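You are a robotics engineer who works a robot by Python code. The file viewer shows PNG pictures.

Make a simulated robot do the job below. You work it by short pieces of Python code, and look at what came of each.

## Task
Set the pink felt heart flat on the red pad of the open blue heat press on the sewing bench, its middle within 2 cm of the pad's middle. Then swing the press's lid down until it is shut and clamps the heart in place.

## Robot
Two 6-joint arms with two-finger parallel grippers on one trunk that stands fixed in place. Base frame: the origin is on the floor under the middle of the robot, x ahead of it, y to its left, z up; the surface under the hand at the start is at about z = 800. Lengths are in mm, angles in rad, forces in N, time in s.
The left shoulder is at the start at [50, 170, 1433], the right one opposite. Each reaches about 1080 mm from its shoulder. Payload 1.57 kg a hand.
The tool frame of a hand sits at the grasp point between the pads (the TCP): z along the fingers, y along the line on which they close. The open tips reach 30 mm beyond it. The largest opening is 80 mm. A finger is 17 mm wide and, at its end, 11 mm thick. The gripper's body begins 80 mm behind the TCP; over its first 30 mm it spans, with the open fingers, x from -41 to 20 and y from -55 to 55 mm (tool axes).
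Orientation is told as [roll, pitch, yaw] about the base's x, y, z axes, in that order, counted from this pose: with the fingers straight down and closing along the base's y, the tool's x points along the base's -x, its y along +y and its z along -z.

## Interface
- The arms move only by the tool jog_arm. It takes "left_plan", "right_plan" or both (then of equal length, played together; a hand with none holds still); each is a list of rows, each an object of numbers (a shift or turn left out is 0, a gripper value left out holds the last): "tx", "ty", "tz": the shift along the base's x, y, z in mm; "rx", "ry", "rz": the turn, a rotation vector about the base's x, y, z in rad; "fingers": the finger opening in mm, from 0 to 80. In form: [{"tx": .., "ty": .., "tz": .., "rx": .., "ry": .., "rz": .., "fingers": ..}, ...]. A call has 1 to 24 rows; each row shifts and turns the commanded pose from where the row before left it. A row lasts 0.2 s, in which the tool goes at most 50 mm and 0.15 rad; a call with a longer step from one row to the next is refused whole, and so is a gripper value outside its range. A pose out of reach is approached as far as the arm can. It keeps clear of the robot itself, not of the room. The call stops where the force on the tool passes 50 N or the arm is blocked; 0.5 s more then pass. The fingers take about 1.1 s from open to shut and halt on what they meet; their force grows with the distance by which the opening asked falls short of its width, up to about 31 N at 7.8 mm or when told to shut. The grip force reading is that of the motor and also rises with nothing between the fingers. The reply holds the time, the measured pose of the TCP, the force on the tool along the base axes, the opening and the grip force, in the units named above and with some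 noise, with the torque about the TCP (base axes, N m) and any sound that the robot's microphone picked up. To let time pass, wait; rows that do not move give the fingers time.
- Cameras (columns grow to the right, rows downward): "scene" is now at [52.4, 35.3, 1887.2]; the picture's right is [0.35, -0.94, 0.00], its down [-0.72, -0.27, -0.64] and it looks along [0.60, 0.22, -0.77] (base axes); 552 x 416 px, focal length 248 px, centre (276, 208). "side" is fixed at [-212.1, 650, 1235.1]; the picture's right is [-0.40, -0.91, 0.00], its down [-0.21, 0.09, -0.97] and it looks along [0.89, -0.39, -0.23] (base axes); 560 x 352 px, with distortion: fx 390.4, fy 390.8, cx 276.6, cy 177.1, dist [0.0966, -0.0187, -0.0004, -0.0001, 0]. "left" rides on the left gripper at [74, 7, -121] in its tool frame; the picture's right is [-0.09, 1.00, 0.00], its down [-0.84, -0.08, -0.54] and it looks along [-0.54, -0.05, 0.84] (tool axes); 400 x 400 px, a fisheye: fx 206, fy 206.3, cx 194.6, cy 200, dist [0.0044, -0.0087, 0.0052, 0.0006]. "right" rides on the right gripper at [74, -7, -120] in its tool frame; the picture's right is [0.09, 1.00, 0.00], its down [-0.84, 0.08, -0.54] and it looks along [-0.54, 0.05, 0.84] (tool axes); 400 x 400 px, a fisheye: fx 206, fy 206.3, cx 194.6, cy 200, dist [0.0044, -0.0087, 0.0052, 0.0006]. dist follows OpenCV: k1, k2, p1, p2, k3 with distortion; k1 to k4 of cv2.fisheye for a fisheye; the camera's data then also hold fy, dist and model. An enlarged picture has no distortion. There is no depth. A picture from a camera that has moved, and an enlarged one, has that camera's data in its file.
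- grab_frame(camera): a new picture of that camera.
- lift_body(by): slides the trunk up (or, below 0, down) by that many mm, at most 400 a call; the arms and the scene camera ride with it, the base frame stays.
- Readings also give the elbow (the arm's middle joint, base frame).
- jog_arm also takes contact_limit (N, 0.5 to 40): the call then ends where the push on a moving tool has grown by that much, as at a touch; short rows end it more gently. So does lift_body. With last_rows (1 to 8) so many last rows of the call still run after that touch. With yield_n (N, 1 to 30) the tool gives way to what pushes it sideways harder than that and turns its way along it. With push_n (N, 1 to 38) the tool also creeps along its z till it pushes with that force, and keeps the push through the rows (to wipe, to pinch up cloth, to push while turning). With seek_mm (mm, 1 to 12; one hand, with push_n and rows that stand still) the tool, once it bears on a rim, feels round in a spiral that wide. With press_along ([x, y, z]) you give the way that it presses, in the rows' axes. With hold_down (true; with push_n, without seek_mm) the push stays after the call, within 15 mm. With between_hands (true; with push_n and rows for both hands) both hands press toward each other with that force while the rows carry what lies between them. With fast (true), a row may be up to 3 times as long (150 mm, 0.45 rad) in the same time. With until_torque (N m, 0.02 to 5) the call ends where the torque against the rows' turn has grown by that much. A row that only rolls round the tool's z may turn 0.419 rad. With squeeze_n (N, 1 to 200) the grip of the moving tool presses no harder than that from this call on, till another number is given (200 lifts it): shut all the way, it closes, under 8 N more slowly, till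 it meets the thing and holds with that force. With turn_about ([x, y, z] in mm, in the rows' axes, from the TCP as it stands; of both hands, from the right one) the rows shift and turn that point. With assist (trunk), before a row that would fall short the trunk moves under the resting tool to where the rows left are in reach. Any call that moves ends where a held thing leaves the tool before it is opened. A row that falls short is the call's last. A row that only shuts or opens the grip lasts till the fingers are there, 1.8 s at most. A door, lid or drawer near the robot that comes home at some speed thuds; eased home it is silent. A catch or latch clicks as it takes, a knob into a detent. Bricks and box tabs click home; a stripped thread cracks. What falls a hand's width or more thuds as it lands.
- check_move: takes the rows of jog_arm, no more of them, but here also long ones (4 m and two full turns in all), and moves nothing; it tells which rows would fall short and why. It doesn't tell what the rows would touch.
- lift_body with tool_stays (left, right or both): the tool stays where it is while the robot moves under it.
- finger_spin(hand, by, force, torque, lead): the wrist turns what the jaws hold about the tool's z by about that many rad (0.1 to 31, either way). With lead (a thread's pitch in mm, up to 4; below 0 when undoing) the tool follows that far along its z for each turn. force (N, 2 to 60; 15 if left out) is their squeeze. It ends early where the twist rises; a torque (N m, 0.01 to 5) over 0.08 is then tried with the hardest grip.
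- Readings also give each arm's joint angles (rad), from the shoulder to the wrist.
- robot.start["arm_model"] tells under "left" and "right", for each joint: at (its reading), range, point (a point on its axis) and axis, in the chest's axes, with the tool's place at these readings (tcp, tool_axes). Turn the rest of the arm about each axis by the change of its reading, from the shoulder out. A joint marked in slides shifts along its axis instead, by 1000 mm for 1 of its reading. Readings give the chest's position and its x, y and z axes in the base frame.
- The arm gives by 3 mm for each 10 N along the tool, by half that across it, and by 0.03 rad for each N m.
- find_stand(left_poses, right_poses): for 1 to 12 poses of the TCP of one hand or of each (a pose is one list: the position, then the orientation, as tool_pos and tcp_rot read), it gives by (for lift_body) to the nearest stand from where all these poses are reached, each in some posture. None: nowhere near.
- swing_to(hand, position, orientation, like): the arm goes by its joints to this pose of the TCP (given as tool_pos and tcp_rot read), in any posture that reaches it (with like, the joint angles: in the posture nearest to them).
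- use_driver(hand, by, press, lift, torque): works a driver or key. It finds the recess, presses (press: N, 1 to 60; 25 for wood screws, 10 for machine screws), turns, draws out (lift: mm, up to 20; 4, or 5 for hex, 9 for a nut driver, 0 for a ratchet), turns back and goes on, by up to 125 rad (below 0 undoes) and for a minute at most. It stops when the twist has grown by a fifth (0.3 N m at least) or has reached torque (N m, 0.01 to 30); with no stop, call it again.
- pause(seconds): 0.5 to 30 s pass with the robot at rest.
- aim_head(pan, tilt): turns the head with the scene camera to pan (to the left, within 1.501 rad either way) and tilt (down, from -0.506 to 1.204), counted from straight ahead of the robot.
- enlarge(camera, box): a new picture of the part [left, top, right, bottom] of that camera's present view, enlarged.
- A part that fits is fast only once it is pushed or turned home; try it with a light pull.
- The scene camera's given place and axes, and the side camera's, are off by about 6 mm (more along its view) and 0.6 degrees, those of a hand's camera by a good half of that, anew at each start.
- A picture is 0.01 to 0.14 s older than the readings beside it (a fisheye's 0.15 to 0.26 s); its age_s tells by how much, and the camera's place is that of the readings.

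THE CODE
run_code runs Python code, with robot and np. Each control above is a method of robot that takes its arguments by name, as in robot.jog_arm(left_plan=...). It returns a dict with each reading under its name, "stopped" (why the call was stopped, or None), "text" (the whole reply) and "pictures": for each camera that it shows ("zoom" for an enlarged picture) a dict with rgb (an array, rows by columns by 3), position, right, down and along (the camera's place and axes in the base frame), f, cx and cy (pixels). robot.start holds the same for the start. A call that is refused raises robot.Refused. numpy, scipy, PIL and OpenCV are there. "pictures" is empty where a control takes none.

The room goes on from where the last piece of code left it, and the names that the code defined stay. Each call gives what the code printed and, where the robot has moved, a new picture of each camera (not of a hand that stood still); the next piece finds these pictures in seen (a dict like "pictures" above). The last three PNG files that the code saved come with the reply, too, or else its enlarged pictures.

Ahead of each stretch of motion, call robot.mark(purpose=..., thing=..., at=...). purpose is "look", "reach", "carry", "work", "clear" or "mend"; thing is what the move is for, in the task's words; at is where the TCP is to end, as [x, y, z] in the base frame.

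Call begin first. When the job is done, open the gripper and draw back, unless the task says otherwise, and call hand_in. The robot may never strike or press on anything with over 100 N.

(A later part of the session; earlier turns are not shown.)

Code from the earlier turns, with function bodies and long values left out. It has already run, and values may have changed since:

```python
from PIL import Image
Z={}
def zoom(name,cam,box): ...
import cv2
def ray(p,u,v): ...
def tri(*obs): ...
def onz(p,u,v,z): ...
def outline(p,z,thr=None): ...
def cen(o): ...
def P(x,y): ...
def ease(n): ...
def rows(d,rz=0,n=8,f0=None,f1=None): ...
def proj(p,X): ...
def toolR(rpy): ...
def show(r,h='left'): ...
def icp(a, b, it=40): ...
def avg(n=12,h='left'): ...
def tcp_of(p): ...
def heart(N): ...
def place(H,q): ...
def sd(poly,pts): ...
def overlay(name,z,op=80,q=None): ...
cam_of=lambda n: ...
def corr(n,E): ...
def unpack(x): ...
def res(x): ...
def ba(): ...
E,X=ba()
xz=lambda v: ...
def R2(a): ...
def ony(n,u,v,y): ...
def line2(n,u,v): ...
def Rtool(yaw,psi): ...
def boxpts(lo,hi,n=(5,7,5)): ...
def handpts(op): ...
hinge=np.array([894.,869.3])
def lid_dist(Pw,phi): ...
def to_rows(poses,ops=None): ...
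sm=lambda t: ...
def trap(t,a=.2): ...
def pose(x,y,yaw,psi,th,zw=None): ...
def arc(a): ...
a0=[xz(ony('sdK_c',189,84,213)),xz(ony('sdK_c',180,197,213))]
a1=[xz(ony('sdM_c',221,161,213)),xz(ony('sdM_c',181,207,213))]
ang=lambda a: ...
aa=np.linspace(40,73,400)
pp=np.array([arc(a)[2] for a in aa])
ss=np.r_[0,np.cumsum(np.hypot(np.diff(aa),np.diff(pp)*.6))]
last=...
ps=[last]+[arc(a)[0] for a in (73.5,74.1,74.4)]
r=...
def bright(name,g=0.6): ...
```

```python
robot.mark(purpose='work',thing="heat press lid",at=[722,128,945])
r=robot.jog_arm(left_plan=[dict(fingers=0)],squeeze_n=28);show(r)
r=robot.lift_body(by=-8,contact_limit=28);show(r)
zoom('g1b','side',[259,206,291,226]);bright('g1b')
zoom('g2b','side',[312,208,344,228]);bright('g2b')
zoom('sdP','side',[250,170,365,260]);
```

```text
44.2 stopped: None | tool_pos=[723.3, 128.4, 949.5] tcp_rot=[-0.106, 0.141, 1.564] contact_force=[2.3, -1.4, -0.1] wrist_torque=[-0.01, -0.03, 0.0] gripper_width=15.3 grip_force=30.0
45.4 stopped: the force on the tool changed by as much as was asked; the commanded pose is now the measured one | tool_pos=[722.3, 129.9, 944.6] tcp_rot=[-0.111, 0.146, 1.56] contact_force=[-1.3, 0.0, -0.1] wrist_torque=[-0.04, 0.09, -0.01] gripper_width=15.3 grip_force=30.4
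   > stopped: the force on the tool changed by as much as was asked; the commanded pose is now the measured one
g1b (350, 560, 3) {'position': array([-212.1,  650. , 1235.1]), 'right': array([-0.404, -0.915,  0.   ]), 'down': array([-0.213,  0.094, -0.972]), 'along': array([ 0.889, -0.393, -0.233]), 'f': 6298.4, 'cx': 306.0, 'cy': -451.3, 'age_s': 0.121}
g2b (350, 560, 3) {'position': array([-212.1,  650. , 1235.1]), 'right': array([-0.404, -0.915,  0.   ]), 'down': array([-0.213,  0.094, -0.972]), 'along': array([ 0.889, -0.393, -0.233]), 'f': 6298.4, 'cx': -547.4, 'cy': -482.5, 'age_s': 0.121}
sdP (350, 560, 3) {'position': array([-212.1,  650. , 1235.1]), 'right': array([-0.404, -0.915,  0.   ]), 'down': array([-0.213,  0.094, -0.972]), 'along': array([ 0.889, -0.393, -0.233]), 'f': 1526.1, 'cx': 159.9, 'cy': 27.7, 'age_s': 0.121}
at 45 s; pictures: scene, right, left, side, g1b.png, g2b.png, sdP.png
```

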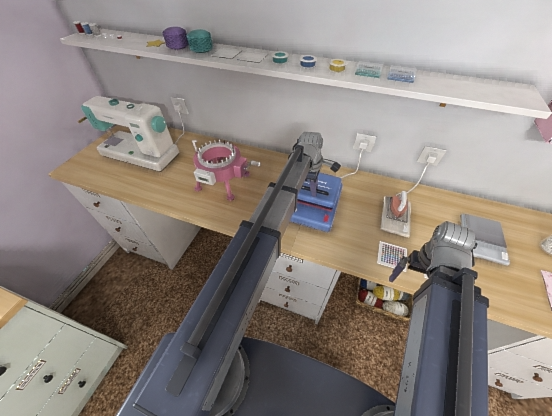

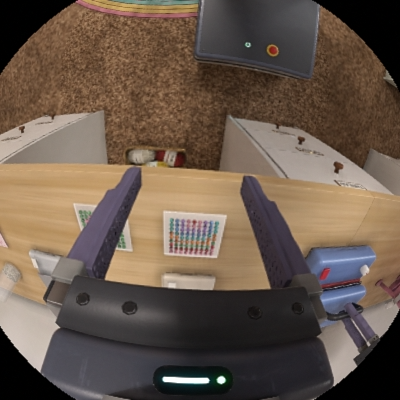

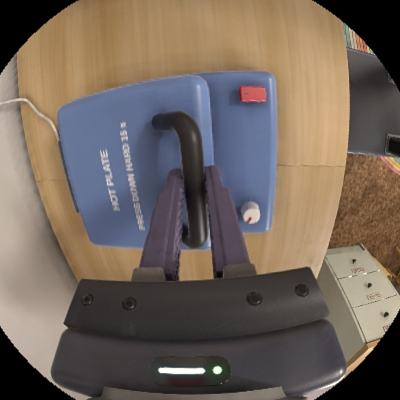

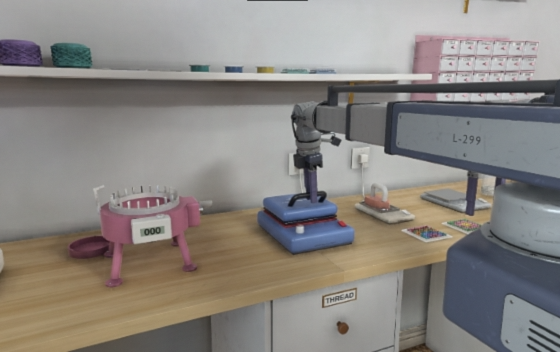

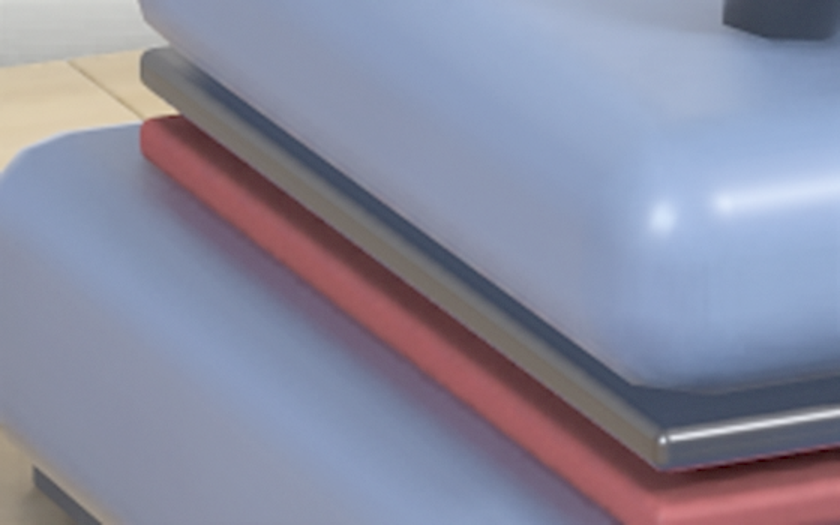

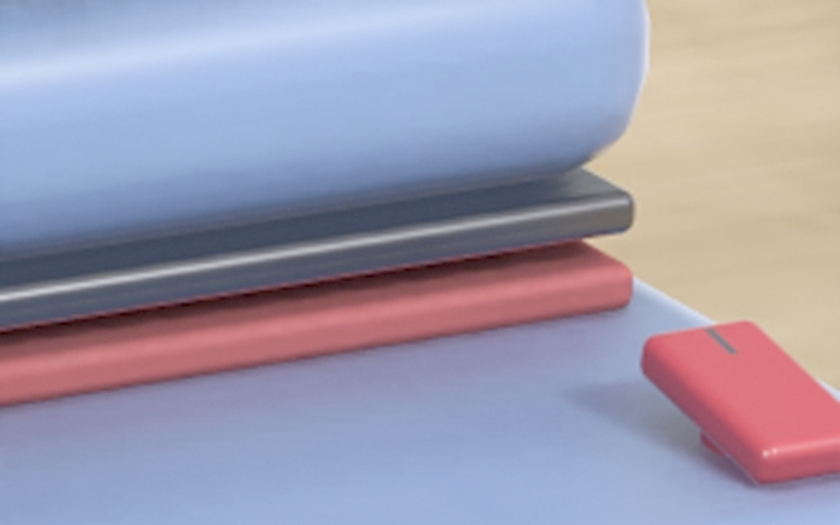

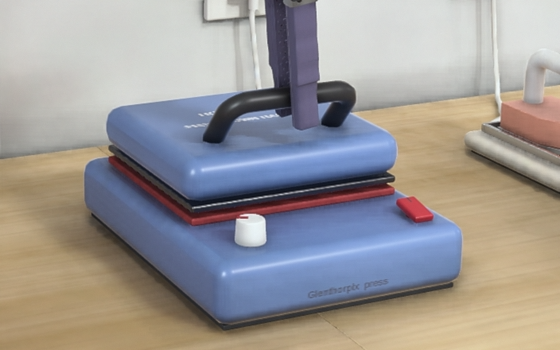

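```python
robot.mark(purpose='clear',thing="heat press lid",at=[722,129,1065])
r=robot.jog_arm(left_plan=[dict(fingers=45)]);show(r)
zoom('g2c','side',[312,208,344,228])
def shift(a,b):
    A_=cv2.cvtColor(np.asarray(Z[a]['rgb']).astype('uint8'),cv2.COLOR_RGB2GRAY)[90:160,250:400];B_=cv2.cvtColor(np.asarray(Z[b]['rgb']).astype('uint8'),cv2.COLOR_RGB2GRAY)[:,250:400]
    m=cv2.matchTemplate(B_,A_,cv2.TM_CCOEFF_NORMED);return (90-int(m.argmax()))/5.25,float(m.max())
s=shift('g2b','g2c');print('lid rose by mm',s)
if abs(s[0])<1 and s[1]>.9:
    r=robot.lift_body(by=120);show(r)
zoom('g2d','side',[312,208,344,228]);bright('g2d');print(shift('g2b','g2d'))
zoom('sdQ','side',[240,135,370,265]);
zoom('g1d','side',[259,206,291,226]);bright('g1d')
```

```text
46.4 stopped: None | tool_pos=[723.1, 128.9, 945.3] tcp_rot=[-0.115, 0.146, 1.561] contact_force=[0.2, -0.3, 1.0] wrist_torque=[0.0, -0.02, 0.02] gripper_width=44.6 grip_force=0.1
g2c (350, 560, 3) {'position': array([-212.1,  650. , 1235.1]), 'right': array([-0.404, -0.915,  0.   ]), 'down': array([-0.213,  0.094, -0.972]), 'along': array([ 0.889, -0.393, -0.233]), 'f': 6298.4, 'cx': -547.4, 'cy': -482.5, 'age_s': 0.117}
lid rose by mm (0.19047619047619047, 0.9931081533432007)
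48.4 stopped: None | tool_pos=[723.0, 129.8, 1067.5] tcp_rot=[-0.113, 0.146, 1.561] contact_force=[0.1, -0.1, 0.4] wrist_torque=[-0.02, 0.0, -0.01] gripper_width=44.6 grip_force=0.1
g2d (350, 560, 3) {'position': array([-212.1,  650. , 1235.1]), 'right': array([-0.404, -0.915,  0.   ]), 'down': array([-0.213,  0.094, -0.972]), 'along': array([ 0.889, -0.393, -0.233]), 'f': 6298.4, 'cx': -547.4, 'cy': -482.5, 'age_s': 0.114}
(0.19047619047619047, 0.9887233376502991)
sdQ (350, 560, 3) {'position': array([-212.1,  650. , 1235.1]), 'right': array([-0.404, -0.915,  0.   ]), 'down': array([-0.213,  0.094, -0.972]), 'along': array([ 0.889, -0.393, -0.233]), 'f': 1056.1, 'cx': 203.7, 'cy': 113.4, 'age_s': 0.114}
g1d (350, 560, 3) {'position': array([-212.1,  650. , 1235.1]), 'right': array([-0.404, -0.915,  0.   ]), 'down': array([-0.213,  0.094, -0.972]), 'along': array([ 0.889, -0.393, -0.233]), 'f': 6298.4, 'cx': 306.0, 'cy': -451.3, 'age_s': 0.114}
at 48 s; pictures: scene, right, left, side, g2d.png, sdQ.png, g1d.png
```

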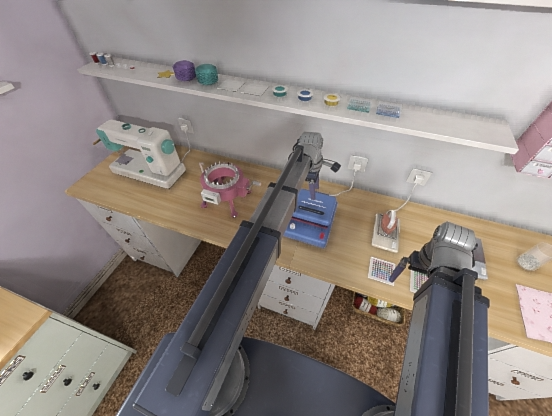

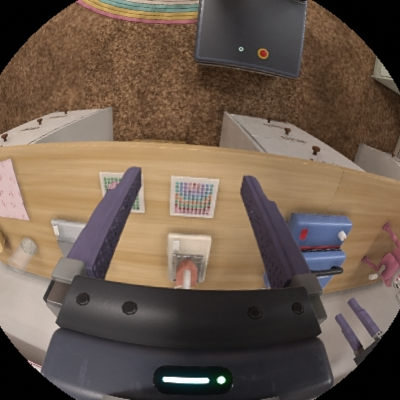

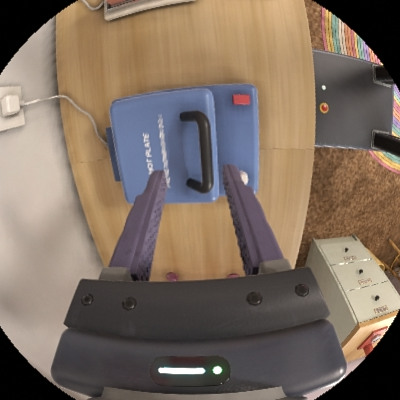

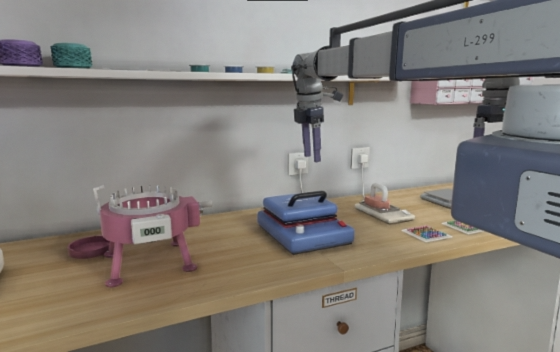

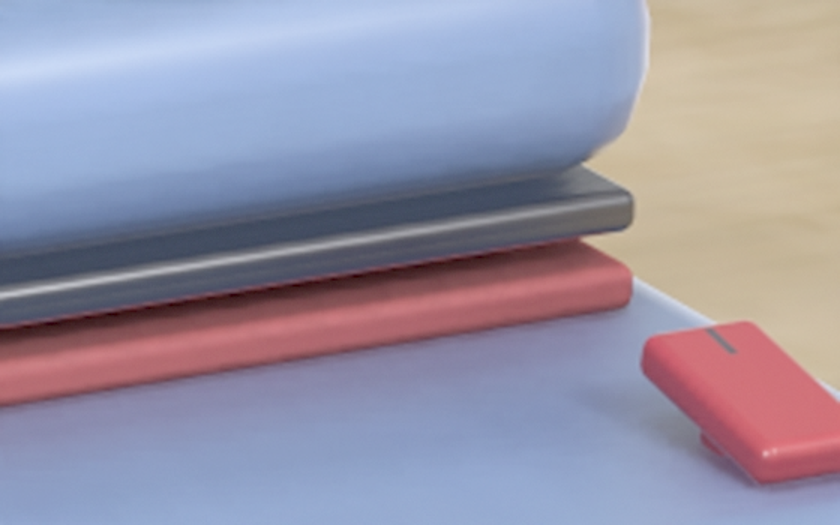

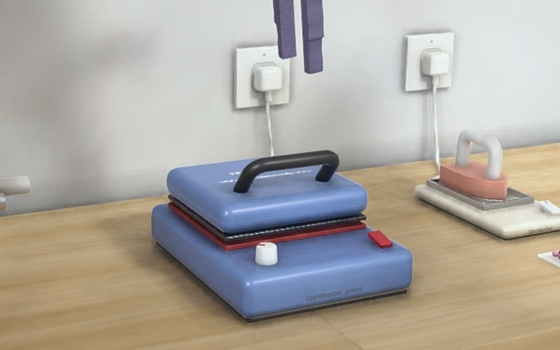

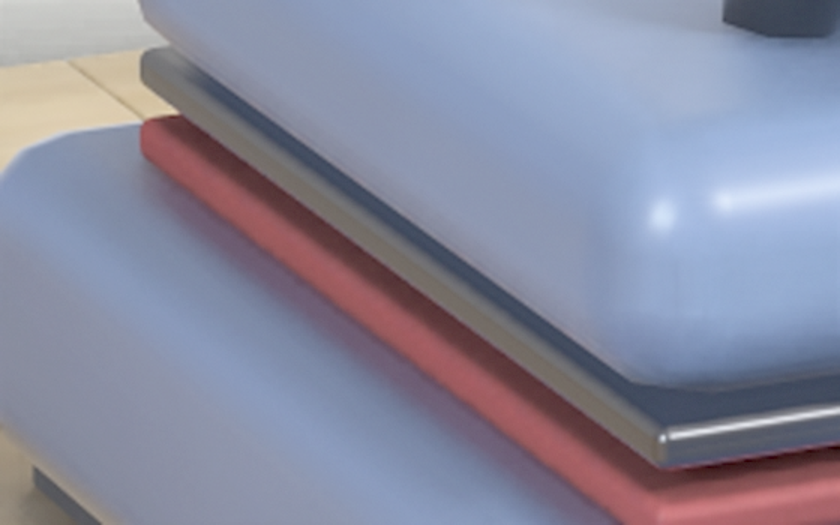

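Request:
hand_in()

```text
Handed in.
```

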